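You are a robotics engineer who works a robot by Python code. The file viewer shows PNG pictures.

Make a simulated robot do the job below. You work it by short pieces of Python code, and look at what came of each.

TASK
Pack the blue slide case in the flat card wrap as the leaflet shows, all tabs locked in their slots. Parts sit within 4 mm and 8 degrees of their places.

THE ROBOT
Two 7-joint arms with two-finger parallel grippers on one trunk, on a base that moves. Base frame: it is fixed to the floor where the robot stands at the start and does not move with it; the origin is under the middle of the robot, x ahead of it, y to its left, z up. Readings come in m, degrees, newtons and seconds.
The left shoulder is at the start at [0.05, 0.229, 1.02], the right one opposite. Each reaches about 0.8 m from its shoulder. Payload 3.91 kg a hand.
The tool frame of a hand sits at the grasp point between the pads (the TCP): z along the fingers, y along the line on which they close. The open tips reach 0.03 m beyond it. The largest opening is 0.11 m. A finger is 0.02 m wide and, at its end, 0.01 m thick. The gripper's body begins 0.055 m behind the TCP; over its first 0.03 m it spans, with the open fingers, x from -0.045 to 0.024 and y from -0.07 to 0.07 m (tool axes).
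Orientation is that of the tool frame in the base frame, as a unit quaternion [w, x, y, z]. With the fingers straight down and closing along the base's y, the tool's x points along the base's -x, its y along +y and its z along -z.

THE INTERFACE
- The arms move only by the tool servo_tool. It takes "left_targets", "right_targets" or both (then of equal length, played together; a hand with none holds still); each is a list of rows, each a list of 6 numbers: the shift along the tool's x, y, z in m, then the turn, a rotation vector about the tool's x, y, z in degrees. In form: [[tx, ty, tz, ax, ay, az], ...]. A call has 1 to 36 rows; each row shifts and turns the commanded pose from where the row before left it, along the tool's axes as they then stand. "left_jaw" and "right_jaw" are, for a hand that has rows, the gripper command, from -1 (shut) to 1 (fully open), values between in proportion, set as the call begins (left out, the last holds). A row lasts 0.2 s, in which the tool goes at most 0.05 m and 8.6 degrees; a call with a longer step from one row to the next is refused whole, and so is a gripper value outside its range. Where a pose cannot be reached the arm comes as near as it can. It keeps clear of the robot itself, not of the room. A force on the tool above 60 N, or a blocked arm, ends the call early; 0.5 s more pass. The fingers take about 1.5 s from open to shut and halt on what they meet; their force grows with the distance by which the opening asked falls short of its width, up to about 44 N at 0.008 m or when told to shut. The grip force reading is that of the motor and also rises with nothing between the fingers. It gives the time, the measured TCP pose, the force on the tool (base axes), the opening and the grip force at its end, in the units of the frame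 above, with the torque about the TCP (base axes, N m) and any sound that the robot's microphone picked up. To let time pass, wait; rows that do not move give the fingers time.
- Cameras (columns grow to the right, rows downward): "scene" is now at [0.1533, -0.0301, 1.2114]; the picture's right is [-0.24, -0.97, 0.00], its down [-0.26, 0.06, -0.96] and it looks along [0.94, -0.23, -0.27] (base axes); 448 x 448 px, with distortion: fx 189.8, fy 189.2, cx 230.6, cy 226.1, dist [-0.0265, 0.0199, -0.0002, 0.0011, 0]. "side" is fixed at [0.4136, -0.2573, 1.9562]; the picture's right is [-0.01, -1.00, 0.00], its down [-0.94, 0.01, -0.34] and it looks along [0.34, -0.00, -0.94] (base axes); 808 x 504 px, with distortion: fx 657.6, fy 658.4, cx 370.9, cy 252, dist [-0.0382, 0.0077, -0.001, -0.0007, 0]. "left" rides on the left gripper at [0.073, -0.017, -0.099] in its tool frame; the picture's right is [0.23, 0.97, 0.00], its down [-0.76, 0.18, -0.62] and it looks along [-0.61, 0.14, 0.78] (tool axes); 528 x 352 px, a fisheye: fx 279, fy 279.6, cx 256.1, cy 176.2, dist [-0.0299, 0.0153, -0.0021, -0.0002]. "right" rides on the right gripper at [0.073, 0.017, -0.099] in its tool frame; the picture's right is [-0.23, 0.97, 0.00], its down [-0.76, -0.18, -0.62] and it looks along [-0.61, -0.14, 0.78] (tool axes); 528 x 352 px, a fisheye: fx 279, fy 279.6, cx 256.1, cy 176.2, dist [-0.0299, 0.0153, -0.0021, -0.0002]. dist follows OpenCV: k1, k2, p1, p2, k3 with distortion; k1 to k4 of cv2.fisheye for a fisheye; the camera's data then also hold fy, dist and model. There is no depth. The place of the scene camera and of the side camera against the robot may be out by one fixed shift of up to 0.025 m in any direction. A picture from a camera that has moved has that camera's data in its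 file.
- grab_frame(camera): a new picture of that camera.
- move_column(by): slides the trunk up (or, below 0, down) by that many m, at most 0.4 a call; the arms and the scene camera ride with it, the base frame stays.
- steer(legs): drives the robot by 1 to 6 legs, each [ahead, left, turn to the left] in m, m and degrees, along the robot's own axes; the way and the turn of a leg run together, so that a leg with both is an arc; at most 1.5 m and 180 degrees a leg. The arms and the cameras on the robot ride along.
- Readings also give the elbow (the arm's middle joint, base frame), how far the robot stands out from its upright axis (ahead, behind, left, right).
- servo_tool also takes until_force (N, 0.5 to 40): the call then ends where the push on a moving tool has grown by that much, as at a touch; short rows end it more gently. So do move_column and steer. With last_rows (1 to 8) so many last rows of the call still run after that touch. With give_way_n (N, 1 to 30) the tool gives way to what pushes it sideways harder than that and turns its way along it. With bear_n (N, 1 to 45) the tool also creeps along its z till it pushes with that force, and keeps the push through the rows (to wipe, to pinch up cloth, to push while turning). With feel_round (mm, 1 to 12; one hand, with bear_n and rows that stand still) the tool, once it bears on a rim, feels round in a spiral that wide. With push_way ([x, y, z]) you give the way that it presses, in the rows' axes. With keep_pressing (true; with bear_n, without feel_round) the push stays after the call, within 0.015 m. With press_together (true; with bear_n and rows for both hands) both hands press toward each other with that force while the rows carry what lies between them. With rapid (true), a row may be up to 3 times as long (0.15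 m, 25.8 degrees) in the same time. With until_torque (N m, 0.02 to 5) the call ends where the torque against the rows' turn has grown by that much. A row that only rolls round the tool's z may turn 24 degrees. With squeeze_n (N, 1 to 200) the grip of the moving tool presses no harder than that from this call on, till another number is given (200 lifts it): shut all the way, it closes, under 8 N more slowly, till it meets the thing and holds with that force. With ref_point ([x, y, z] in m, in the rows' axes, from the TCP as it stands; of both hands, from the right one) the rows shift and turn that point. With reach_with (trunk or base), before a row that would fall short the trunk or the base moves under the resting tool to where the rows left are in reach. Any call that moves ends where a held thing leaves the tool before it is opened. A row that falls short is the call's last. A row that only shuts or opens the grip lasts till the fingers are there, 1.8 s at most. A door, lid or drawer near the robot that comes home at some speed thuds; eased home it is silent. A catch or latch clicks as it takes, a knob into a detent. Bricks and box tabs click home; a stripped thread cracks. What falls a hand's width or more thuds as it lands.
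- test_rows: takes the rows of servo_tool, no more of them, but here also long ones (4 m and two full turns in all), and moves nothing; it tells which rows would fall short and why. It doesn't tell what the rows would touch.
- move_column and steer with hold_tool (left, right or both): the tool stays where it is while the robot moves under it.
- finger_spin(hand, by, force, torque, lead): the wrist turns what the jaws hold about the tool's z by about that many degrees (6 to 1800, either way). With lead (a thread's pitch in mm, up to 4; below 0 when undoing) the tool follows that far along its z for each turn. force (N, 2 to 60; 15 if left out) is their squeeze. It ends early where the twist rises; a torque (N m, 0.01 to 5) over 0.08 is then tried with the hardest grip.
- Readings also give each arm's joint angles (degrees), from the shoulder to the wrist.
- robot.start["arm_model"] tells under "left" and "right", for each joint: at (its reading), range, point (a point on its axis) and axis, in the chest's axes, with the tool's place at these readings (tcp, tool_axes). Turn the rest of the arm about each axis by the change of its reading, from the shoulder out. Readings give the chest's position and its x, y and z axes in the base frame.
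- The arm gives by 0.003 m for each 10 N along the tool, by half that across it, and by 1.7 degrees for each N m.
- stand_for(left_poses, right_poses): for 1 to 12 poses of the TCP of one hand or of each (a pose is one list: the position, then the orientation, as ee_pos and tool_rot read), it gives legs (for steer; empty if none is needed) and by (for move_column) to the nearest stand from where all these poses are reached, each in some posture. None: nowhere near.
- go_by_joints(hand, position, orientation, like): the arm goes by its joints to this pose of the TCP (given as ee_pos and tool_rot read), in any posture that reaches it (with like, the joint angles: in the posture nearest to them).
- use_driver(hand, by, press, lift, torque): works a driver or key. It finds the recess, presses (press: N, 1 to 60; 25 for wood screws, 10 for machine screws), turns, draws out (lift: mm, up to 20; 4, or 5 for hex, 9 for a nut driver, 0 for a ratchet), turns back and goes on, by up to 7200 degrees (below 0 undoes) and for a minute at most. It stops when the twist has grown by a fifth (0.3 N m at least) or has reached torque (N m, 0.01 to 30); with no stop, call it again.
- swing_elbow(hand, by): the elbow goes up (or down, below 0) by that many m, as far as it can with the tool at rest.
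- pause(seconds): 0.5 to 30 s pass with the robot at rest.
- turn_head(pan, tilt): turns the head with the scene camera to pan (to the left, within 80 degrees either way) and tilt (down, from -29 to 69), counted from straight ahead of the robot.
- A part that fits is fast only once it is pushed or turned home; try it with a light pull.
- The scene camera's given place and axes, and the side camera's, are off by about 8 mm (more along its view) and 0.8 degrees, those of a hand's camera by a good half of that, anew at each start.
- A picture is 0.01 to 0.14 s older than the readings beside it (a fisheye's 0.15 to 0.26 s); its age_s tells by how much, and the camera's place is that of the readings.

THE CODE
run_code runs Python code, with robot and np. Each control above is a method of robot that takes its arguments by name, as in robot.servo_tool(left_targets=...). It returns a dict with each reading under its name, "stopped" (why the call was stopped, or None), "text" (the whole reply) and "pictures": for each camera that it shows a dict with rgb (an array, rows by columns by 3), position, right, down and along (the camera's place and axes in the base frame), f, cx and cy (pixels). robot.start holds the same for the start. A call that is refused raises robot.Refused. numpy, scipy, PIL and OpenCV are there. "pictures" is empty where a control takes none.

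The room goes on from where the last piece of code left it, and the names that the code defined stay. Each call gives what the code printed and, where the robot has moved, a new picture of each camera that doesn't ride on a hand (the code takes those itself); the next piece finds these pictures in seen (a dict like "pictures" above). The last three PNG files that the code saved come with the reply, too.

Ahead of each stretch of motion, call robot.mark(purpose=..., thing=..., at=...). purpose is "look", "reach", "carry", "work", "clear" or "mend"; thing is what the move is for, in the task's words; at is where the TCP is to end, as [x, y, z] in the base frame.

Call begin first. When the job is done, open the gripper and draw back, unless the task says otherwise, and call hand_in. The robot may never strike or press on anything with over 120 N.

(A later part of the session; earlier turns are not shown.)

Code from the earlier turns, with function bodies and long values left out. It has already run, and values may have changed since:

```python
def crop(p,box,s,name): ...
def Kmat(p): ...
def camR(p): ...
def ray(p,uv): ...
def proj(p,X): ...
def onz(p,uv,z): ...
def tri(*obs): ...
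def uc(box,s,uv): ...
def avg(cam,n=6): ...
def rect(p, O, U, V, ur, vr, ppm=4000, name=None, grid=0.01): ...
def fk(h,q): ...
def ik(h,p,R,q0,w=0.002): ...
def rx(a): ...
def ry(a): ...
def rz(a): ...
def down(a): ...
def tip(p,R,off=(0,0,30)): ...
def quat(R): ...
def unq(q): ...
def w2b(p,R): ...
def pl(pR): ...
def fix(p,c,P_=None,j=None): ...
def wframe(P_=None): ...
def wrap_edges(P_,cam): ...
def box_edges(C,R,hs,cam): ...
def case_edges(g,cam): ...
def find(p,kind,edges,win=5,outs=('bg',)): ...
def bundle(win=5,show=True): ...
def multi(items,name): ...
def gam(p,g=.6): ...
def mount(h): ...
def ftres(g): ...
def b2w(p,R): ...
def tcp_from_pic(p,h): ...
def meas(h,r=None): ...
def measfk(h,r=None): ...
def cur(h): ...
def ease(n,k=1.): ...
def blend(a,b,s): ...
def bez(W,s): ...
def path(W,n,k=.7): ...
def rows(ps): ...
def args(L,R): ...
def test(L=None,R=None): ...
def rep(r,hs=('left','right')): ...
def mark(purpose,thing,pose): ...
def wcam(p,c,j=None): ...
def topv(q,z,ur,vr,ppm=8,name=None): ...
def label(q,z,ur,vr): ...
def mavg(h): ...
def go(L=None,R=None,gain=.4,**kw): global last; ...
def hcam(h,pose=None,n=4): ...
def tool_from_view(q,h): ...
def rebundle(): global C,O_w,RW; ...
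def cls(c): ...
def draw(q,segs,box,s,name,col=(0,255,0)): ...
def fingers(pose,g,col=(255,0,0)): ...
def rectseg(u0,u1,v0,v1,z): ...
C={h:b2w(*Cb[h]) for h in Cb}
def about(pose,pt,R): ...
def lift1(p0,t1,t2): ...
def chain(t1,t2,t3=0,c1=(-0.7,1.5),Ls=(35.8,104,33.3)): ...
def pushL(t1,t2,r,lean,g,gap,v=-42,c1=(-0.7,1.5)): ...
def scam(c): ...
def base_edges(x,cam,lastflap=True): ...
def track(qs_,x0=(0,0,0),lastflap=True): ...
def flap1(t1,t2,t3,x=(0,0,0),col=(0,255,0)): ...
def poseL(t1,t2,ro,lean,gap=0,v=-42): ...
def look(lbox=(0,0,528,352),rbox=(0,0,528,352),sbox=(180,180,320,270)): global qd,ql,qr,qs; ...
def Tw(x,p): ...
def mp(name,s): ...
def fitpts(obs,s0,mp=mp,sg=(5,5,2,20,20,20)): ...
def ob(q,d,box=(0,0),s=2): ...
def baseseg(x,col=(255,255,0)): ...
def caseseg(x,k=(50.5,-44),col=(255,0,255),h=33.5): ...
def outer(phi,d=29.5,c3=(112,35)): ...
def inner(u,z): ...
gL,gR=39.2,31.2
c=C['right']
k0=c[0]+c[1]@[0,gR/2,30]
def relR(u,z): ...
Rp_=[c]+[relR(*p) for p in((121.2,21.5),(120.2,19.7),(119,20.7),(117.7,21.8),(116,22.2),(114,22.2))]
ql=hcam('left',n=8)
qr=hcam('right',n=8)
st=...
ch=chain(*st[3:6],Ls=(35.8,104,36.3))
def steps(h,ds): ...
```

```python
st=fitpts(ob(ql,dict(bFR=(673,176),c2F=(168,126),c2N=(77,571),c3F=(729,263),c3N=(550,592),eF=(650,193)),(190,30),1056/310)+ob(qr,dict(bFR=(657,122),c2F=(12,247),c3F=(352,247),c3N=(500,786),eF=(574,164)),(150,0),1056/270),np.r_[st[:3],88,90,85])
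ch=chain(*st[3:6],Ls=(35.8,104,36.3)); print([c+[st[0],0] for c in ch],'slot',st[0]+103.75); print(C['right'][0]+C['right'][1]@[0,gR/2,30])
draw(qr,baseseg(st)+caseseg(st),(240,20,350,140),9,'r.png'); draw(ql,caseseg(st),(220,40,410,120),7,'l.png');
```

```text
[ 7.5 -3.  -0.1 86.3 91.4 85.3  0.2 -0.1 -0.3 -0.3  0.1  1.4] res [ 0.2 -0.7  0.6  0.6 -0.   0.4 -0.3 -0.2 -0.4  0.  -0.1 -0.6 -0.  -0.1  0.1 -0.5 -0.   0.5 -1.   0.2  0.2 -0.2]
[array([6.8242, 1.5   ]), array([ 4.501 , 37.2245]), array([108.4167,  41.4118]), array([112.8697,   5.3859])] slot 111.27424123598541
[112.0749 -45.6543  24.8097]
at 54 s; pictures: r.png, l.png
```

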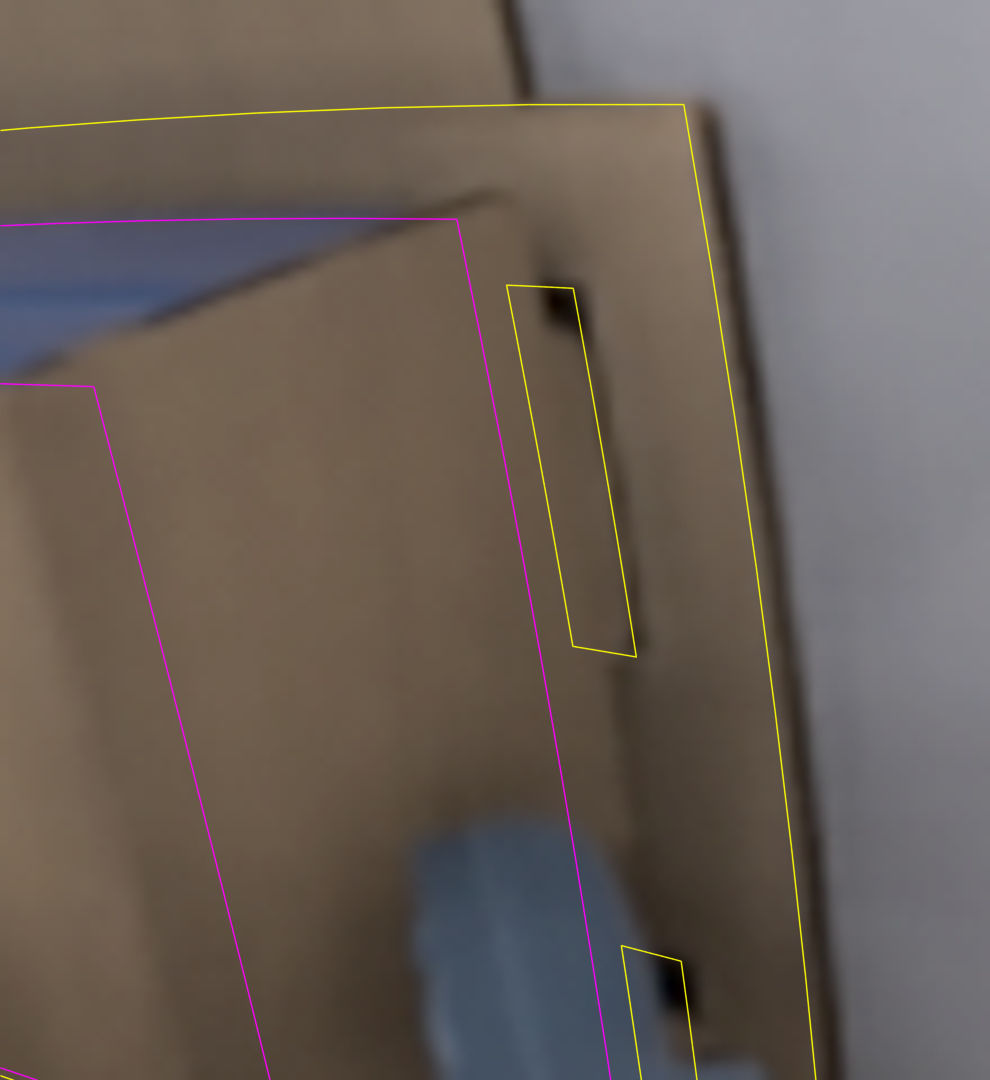

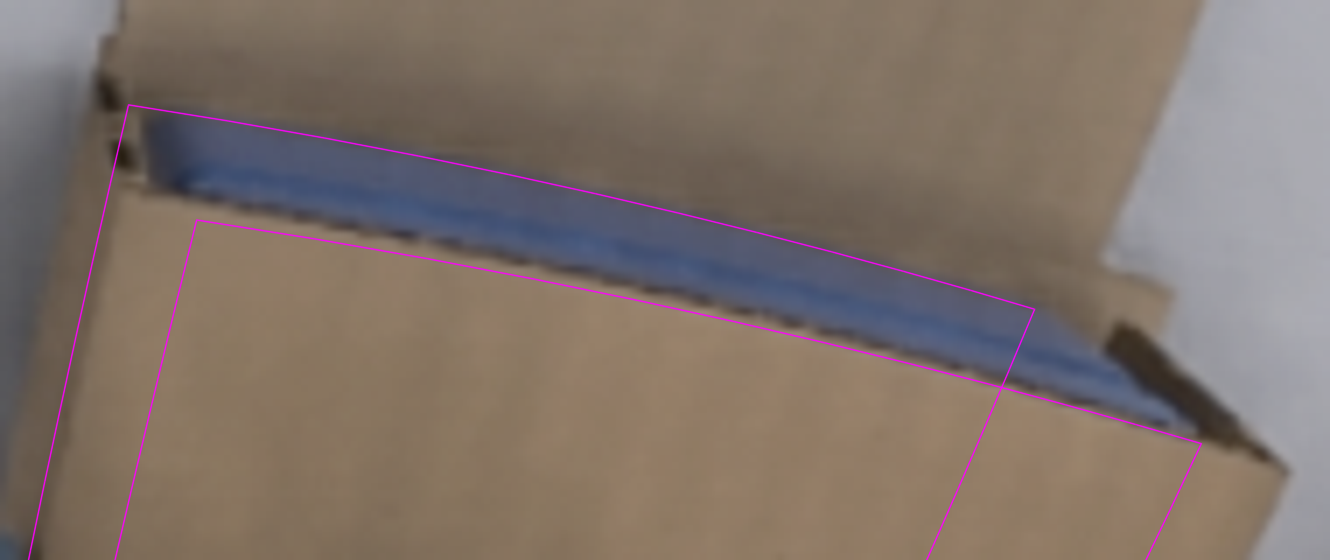

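```python
Rp_=steps('right',[(-0.9,0,-.5),(-0.9,0,-2),(-0.9,0,-3.5),(-.9,0,-5),(-.9,0,-6.5),(-.9,0,-8),(-.9,0,-9.5),(-.9,0,-11),(-.9,0,-12),(-.9,0,-13)])
mark("work","tabs of the FOLD FIRST flap",Rp_[7])
go(R=Rp_,until_force=13,gain=1)
look(lbox=(190,30,500,260),rbox=(150,0,420,200),sbox=(205,190,315,265))
```

```text
t 56.1 stopped None
  left tcp [ 16.5 -41.7  65.7] err None F [-3.76  0.54 -1.6 ] T [ 0.01  0.08 -0.02] gap 0.0395 grip 2.3 q [112.3, 9.4, -131.7, 96.0, -60.3, 41.0, 65.5]
  right tcp [121.3 -44.9  50.8] err [0.1 0.9 6.6 0.4 0.7 0. ] F [ 5.64 -1.42 11.3 ] T [-0.06  0.17  0.02] gap 0.0315 grip 2.7 q [82.4, 51.4, -105.7, 104.0, -59.9, 37.6, 30.1]
at 56 s; pictures: scene, side, l.png, r.png, sc.png
```

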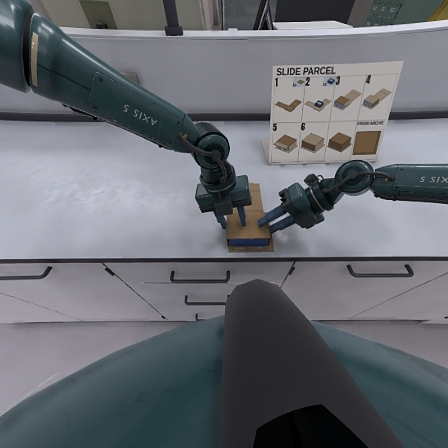

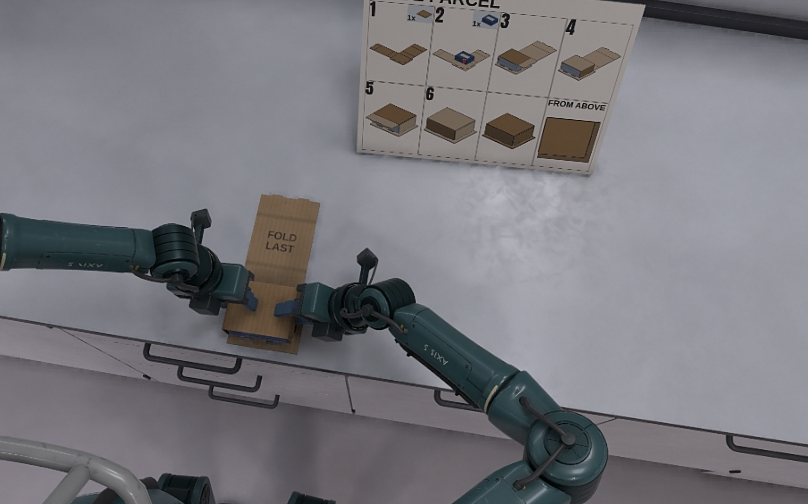

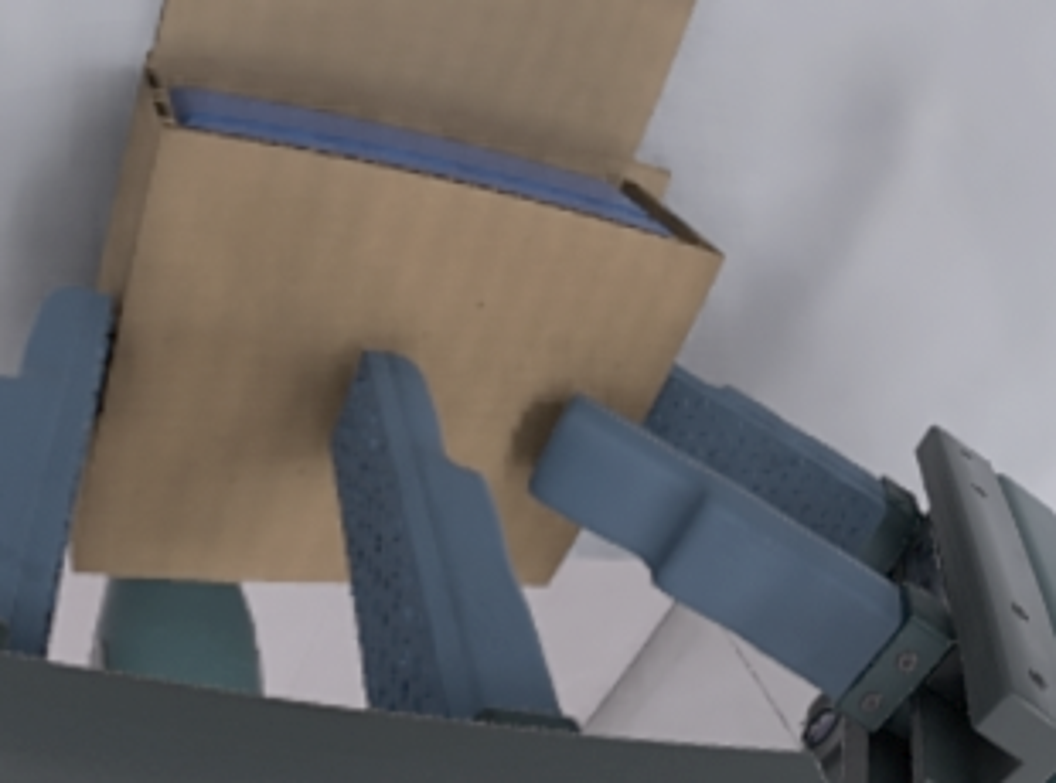

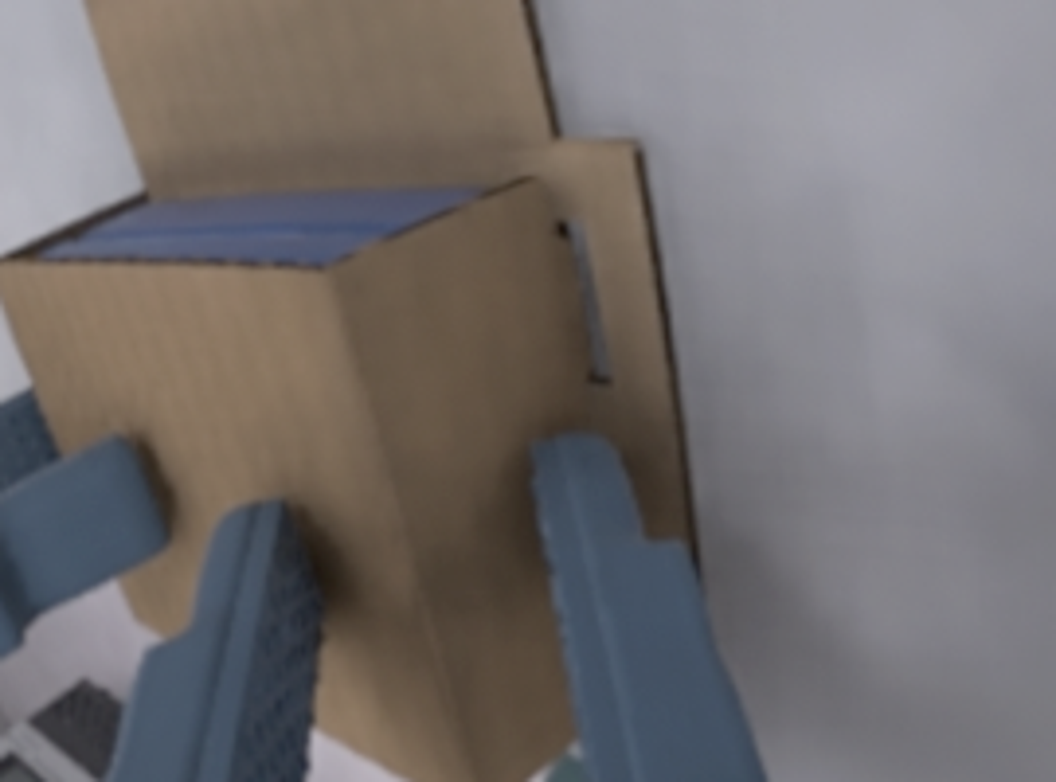

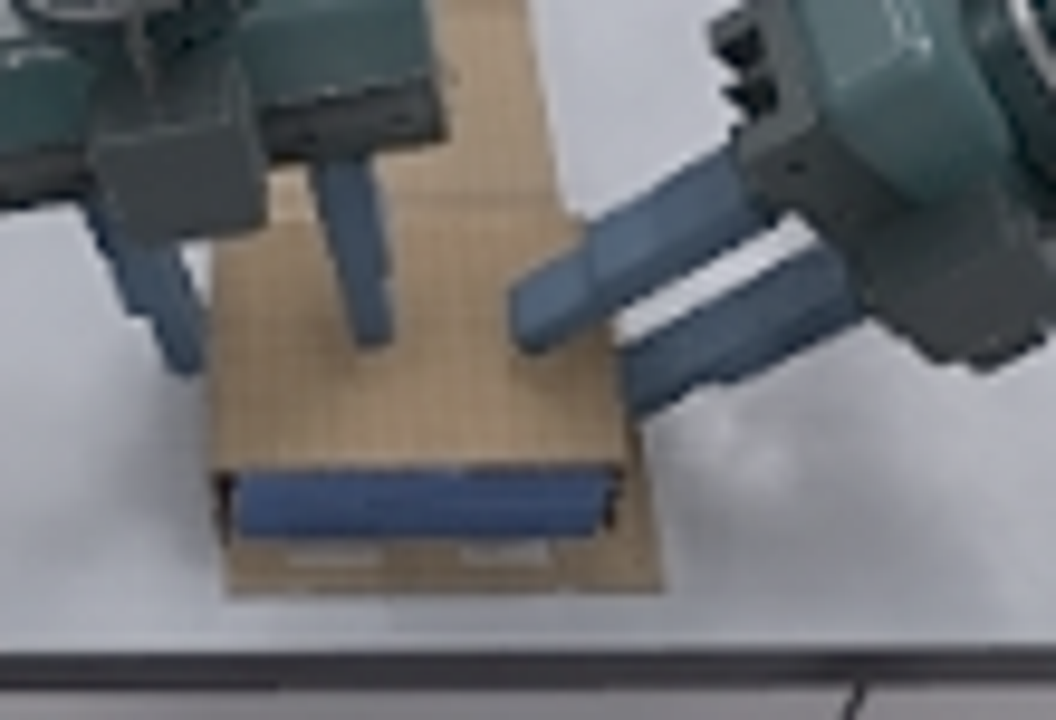

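```python
st=fitpts(ob(ql,dict(bFR=(670,173),c2F=(168,125),c2N=(78,571),c3F=(723,257),c3N=(546,585),eF=(629,180)),(190,30),1056/310)+ob(qr,dict(bFR=(635,140),c3F=(328,268),eF=(534,178)),(150,0),1056/270),np.r_[st[:3],88,90,89])
ch=chain(*st[3:6],Ls=(35.8,104,36.3)); print([c+[st[0],0] for c in ch],'slot',st[0]+103.75); print(C['right'][0]+C['right'][1]@[0,gR/2,30],C['right'][0]+C['right'][1]@[0,-gR/2,30])
qr=hcam('right',n=8); draw(qr,[],(260,25,350,125),11,'r.png');
```

```text
[ 7.  -2.7 -0.1 87.2 91.4 92.6  0.4 -0.  -0.  -0.3  0.   0.8] res [ 0.4 -0.5  0.6  0.3 -0.3 -0.1 -0.1 -0.2 -0.1  0.1 -0.3  0.1 -0.1 -0.1 -0.2  0.3  0.2 -0.2]
[array([6.2967, 1.5   ]), array([ 4.5527, 37.2575]), array([108.5222,  39.7751]), array([107.724 ,   3.4839])] slot 110.74668693316015
[110.9129 -44.5944  18.5694] [ 88.9602 -44.7409  40.7391]
at 56 s; pictures: r.png
```

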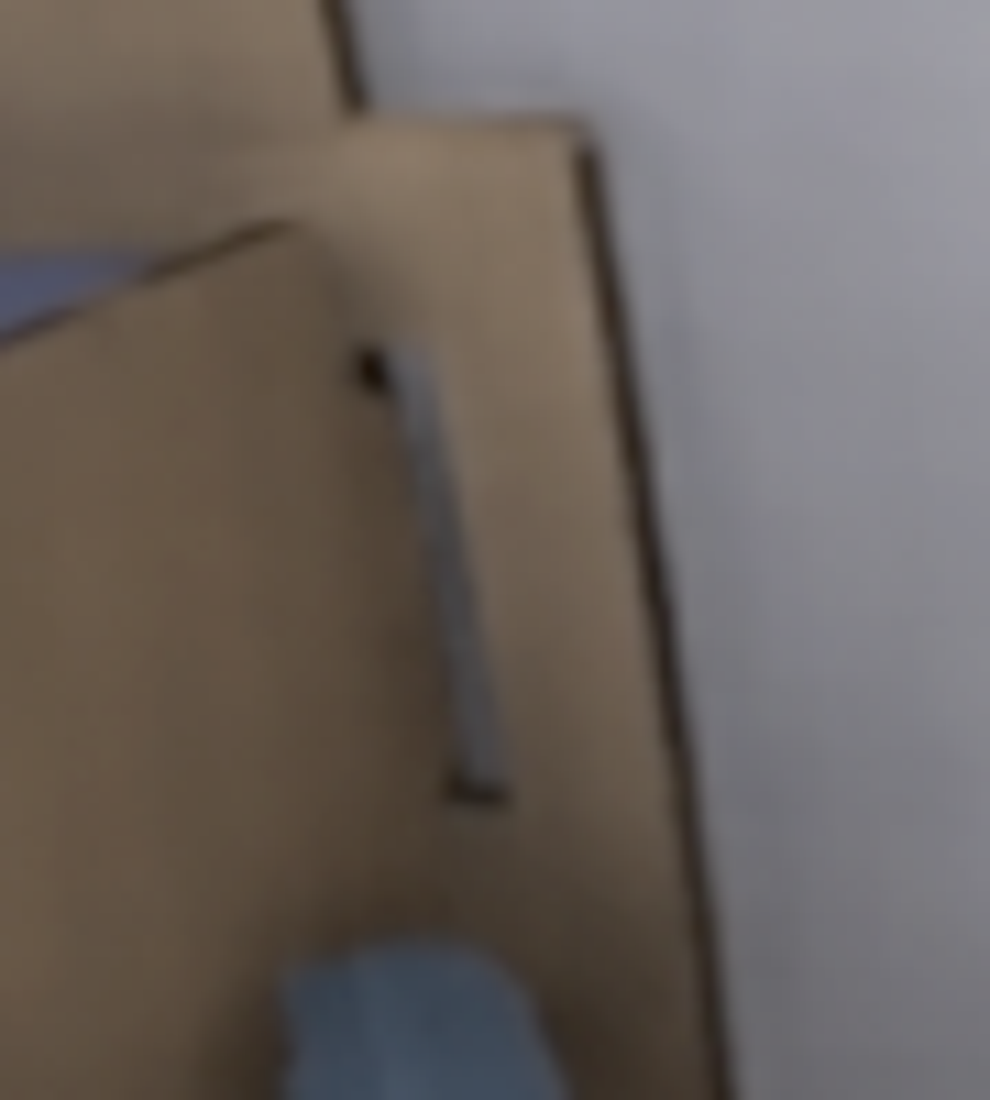

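```python
C['right']=Rp_[-1]
Rp_=steps('right',[(0.3,0,3.5),(0.8,0,6),(1.5,0,6.3),(2.2,0,5.5),(2.7,0,4.5),(2.7,0,4.5),(2.7,0,4.5)])
mark("work","tabs of the FOLD FIRST flap",Rp_[-1])
go(R=Rp_,gain=1)
look(lbox=(190,30,500,260),rbox=(150,0,420,200),sbox=(205,190,315,265))
```

```text
t 57.2 stopped stopped in row 4 (right hand): the held thing left the tool; the commanded pose is now the measured one
  left tcp [ 17.9 -41.4  65.8] err None F [-1.88  0.27 -0.1 ] T [0.01 0.07 0.  ] gap 0.0394 grip 1.2 q [112.4, 9.4, -131.6, 96.0, -60.2, 41.0, 65.5]
  right tcp [122.2 -45.1  51. ] err [-1.7  0.7  2.4  0.1  0.4  0.1] F [ 1.72 -0.5   2.4 ] T [-0.04  0.03 -0.03] gap 0.0313 grip 1.4 q [82.7, 51.5, -105.8, 104.2, -60.1, 37.8, 30.6]
  >> stopped in row 4 (right hand): the held thing left the tool; the commanded pose is now the measured one
at 57 s; pictures: scene, side, l.png, r.png, sc.png
```

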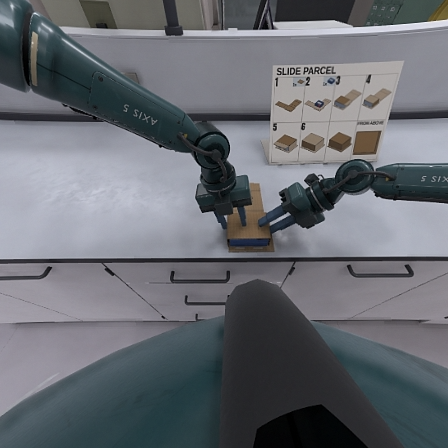

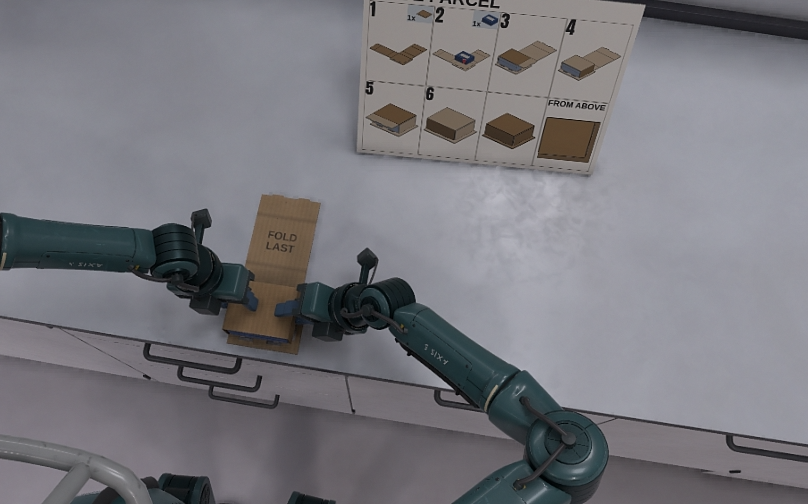

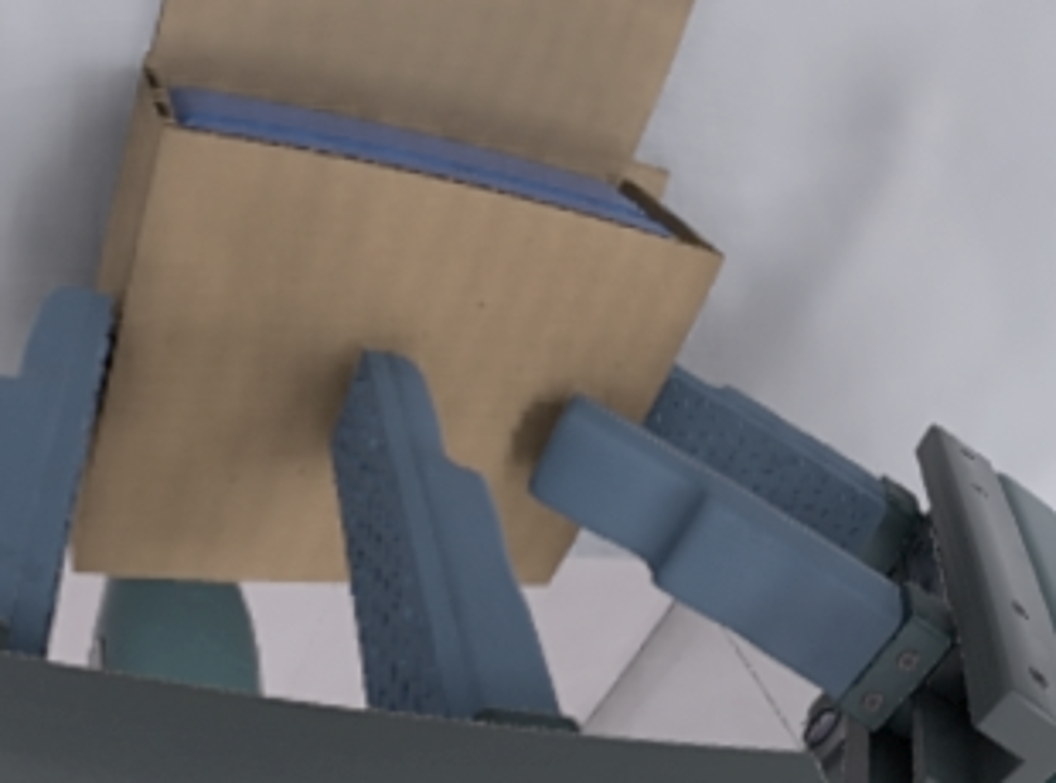

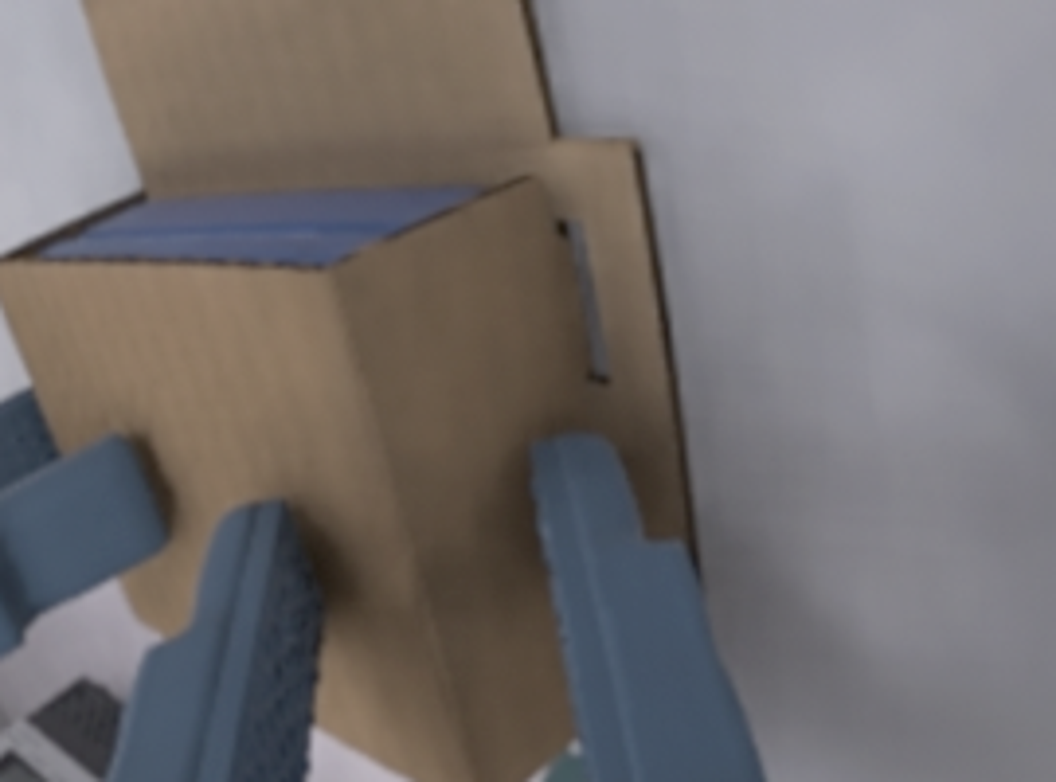

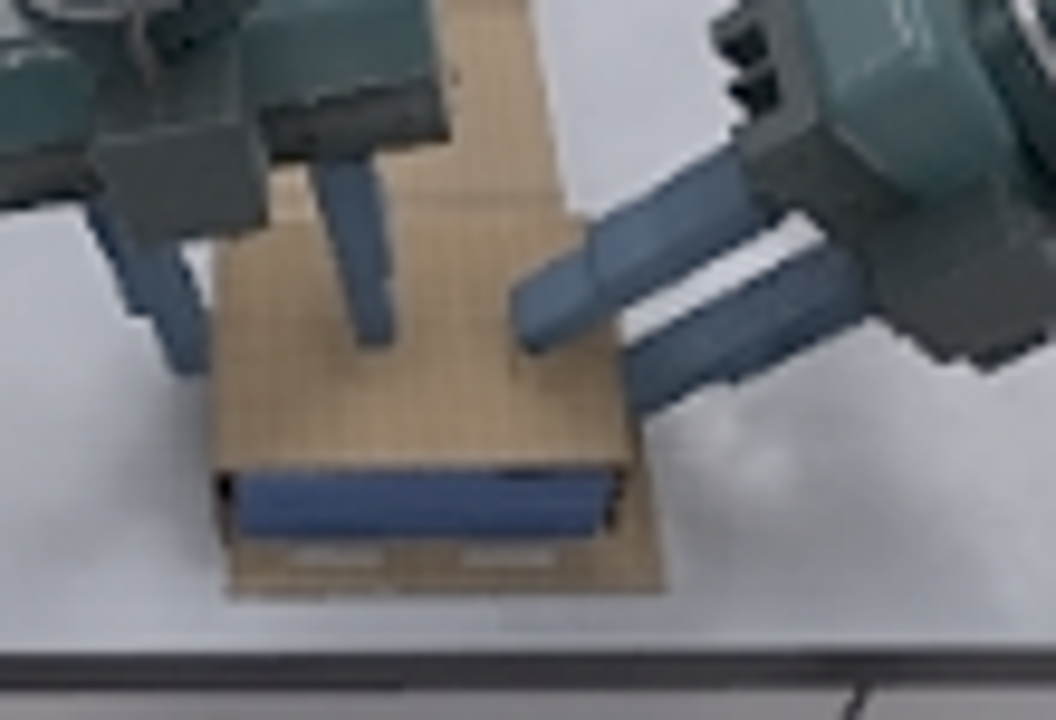

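```python
Rp_=steps('right',[(0.6,0,1.2),(1.4,0,1.6),(2.0,0,1.6),(2.0,0,1.6),(2.0,0,1.6)])
go(R=Rp_,gain=1); C['left']=mavg('left')
look(lbox=(190,30,500,260),rbox=(150,0,420,200),sbox=(205,190,315,265)); draw(qr,[],(260,25,350,125),11,'sc.png');
```

```text
t 58.3 stopped None
  left tcp [ 17.5 -41.4  65.5] err None F [-1.67 -0.17 -0.84] T [-0.02  0.06  0.02] gap 0.0392 grip 0.8 q [112.3, 9.5, -131.6, 96.1, -60.3, 40.9, 65.4]
  right tcp [124.9 -45.2  52.6] err [ 0.7 -0.1 -0.1  0.  -0.1 -0. ] F [ 1.82  0.32 -0.04] T [-0.03 -0.05 -0.01] gap 0.0311 grip 0.8 q [82.8, 51.9, -105.7, 104.3, -60.0, 38.2, 30.5]
  >> left_mean force: [0.13, 1.67, -0.84]
  >> right_mean force: [-0.01, -1.85, -0.04]
at 58 s; pictures: scene, side, l.png, r.png, sc.png
```

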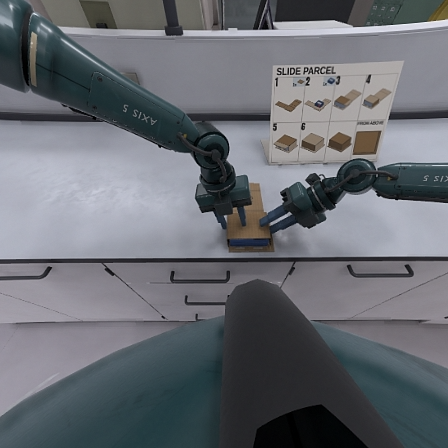

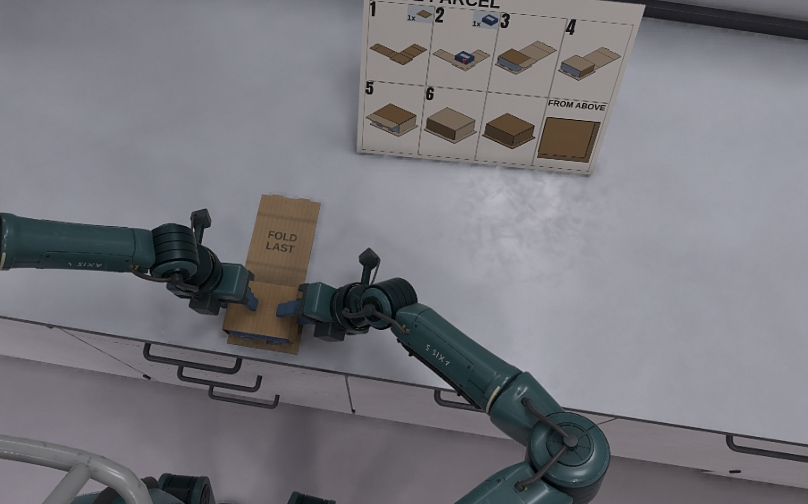

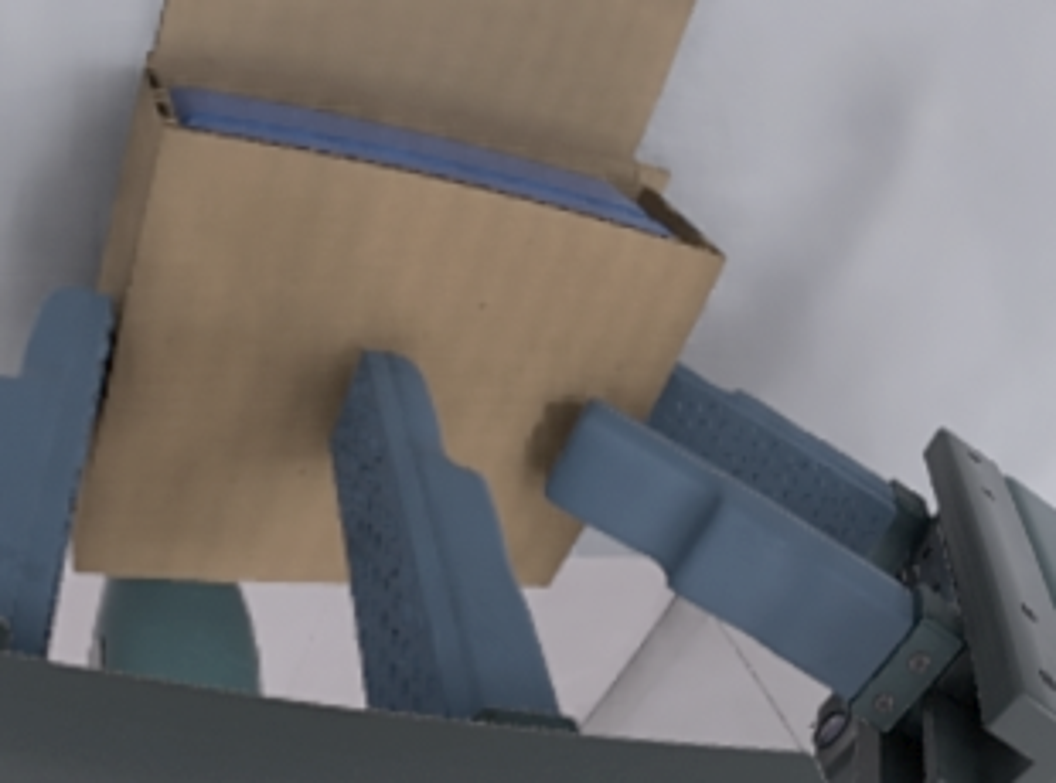

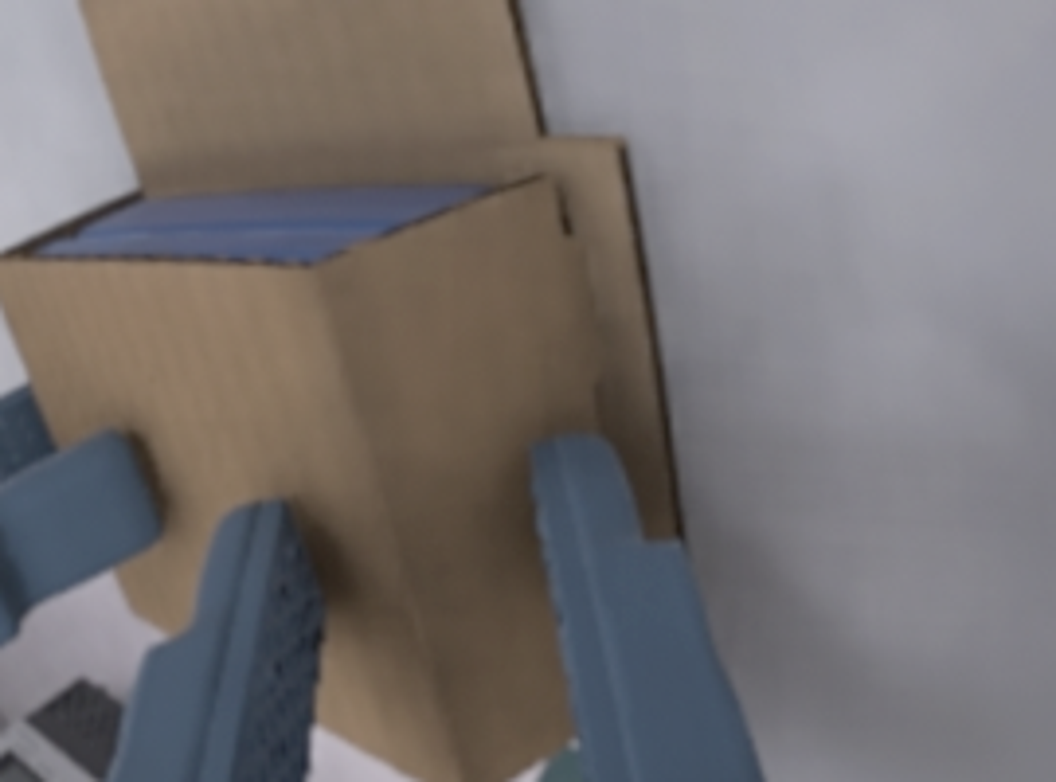

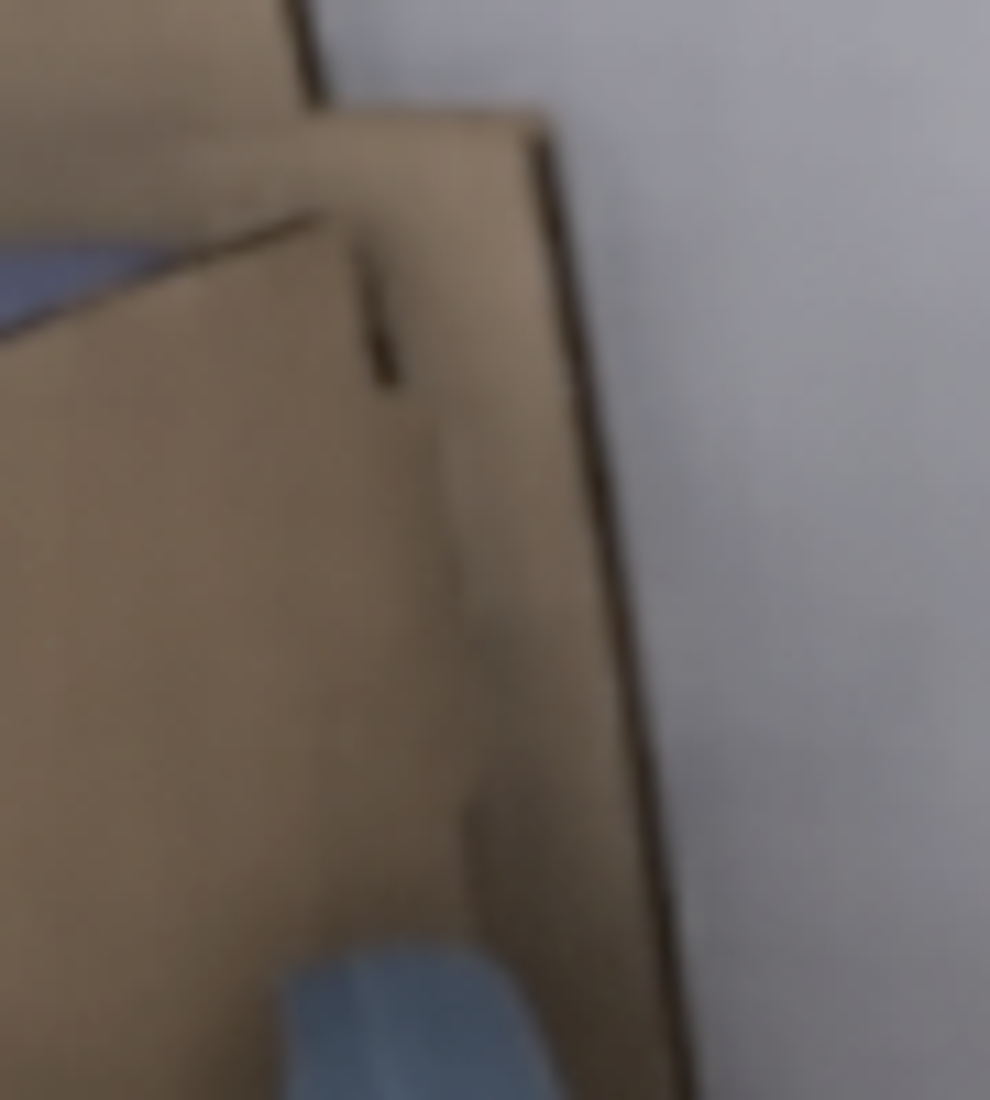

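```python
st=fitpts(ob(ql,dict(bFR=(670,173),c2F=(169,125),c2N=(79,571),c3F=(725,259),c3N=(548,587),eF=(648,187)),(190,30),1056/310)+ob(qr,dict(bFR=(621,138),c3F=(313,266),eF=(547,175)),(150,0),1056/270),np.r_[st[:3],88,90,89])
ch=chain(*st[3:6],Ls=(35.8,104,36.3)); print([c+[st[0],0] for c in ch],'slot',st[0]+103.75); print(C['right'][0]+C['right'][1]@[0,gR/2,30],C['right'][0]+C['right'][1]@[0,-gR/2,30])
```

```text
[ 8.7 -2.3 -0.2 87.1 91.  84.2 -0.1 -0.4 -0.   0.   0.4  0.1] res [ 0.1 -0.6  0.7  0.3 -0.4  0.2 -0.  -0.4 -0.3  0.1 -0.1  0.3  0.  -0.8 -0.   0.2  0.   0.2]
[array([8.0485, 1.5   ]), array([ 6.2614, 37.2554]), array([110.2077,  40.5951]), array([115.0174,   4.6151])] slot 112.49852312144358
[114.728  -45.0401  20.3042] [ 92.6435 -45.0964  42.3431]
at 58 s; pictures: none, as the robot has not moved
```

```python
Rp_=steps('right',[(-0.5,0,-1.5),(-1.0,0,-2.7),(-1.4,0,-3.2),(-1.8,0,-3.4),(-2.2,0,-3.6),(-2.6,0,-3.8),(-3.0,0,-4.0),(-3.0,0,-4.0),(-3.0,0,-4.0)])
go(R=Rp_,gain=1); cmdR=Rp_[-1]; C['left']=mavg('left')
look(lbox=(190,30,500,260),rbox=(150,0,420,200),sbox=(205,190,315,265)); draw(qr,[],(260,25,350,125),11,'sc.png');
```

```text
t 60.2 stopped None
  left tcp [ 16.7 -41.9  65.8] err None F [-3.29 -0.09 -0.56] T [-0.02  0.13 -0.03] gap 0.0393 grip 2.3 q [112.4, 9.5, -131.6, 96.1, -60.3, 41.0, 65.4]
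  right tcp [121.7 -44.7  50.3] err [-0.2  0.5  1.7 -0.  -0.   0. ] F [ 3.69 -0.13  0.89] T [-0.01 -0.09  0.04] gap 0.0312 grip 2.1 q [82.6, 51.4, -105.8, 104.1, -60.3, 37.8, 30.8]
  >> left_mean force: [0.49, 3.25, -0.56]
  >> right_mean force: [-0.78, -3.61, 0.89]
  >> heard: click, click
at 60 s; pictures: scene, side, l.png, r.png, sc.png
```

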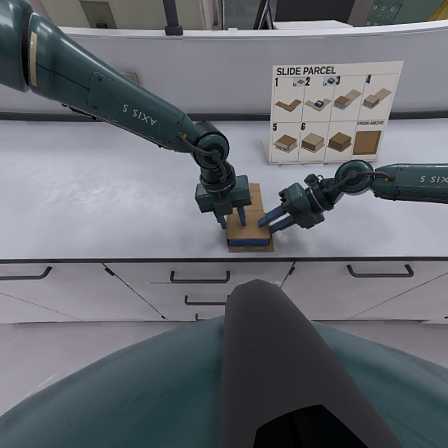

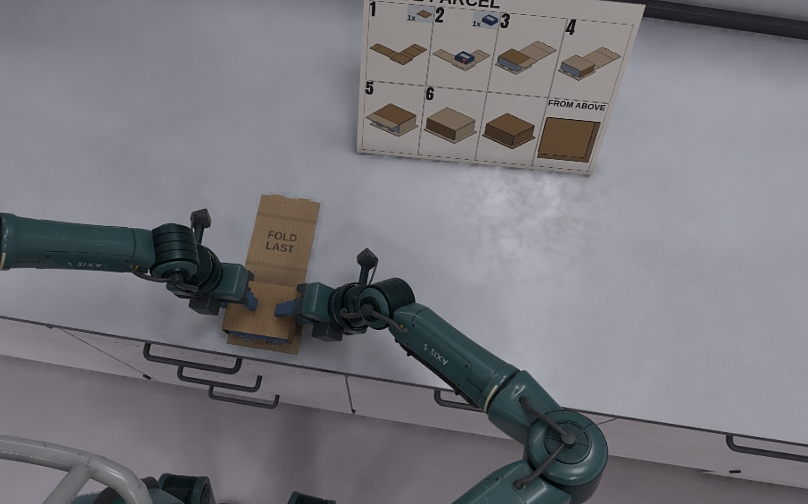

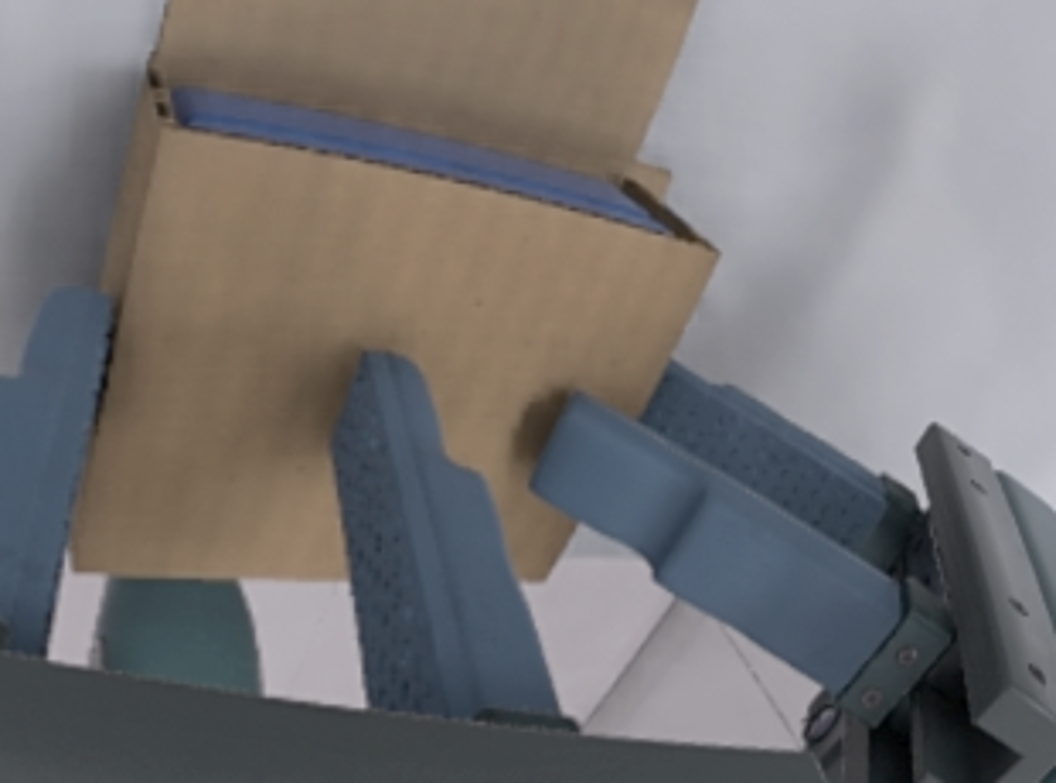

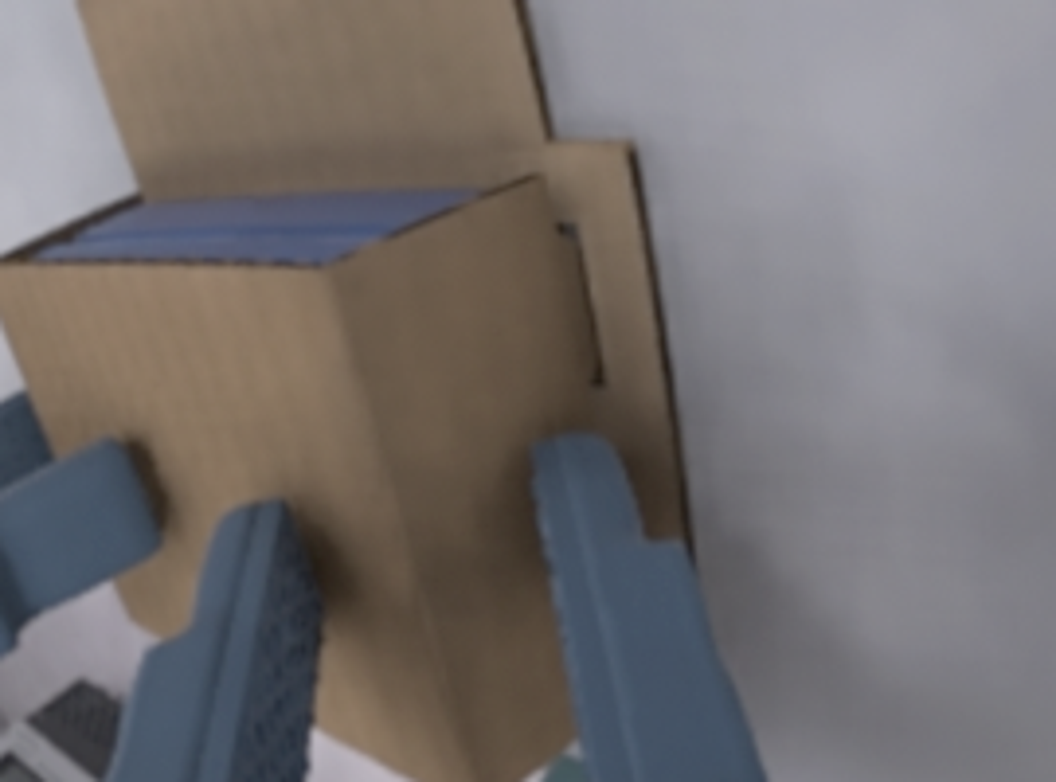

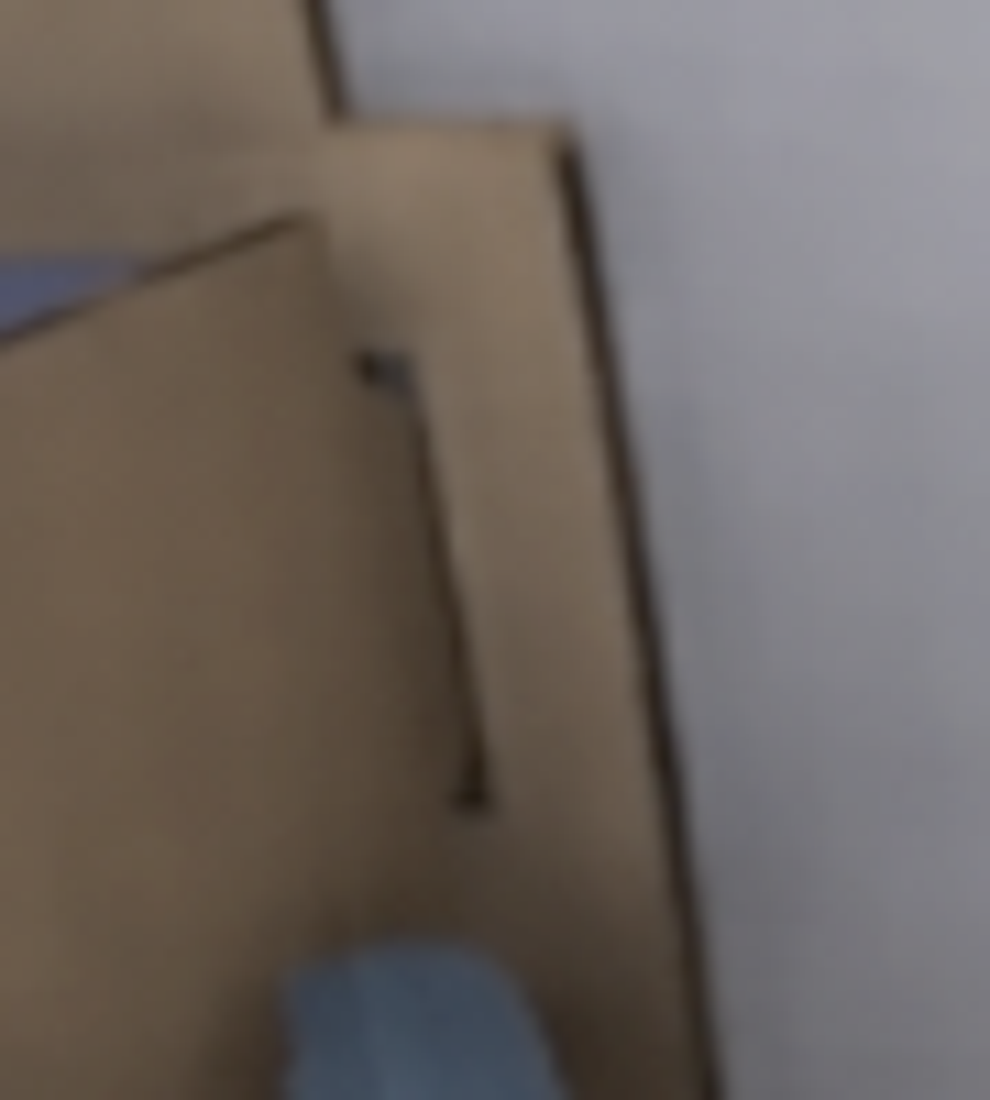

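```python
C['right']=cmdR
Rp_=steps('right',[(0.2,0,-1.5),(0.5,0,-3),(0.8,0,-4.5),(1.0,0,-6),(1.0,0,-6),(1.0,0,-6)])
go(R=Rp_,gain=1); cmdR=Rp_[-1]; C['left']=mavg('left')
look(lbox=(190,30,500,260),rbox=(150,0,420,200),sbox=(205,190,315,265))
```

```text
t 61.5 stopped None
  left tcp [ 16.1 -42.6  65.6] err None F [-3.18  0.87  0.13] T [ 0.03  0.09 -0.03] gap 0.0392 grip 1.4 q [112.3, 9.5, -131.7, 96.1, -60.3, 40.9, 65.4]
  right tcp [122.1 -45.1  48.4] err [-0.8  0.1  5.8  0.2  0.7  0.1] F [ 4.41 -2.15  9.54] T [-0.04  0.24  0.11] gap 0.0318 grip 3.2 q [81.6, 51.5, -105.2, 103.7, -59.6, 37.6, 29.3]
  >> left_mean force: [1.42, 2.98, 0.13]
  >> right_mean force: [-2.9, -3.96, 9.54]
at 62 s; pictures: scene, side, l.png, r.png, sc.png
```

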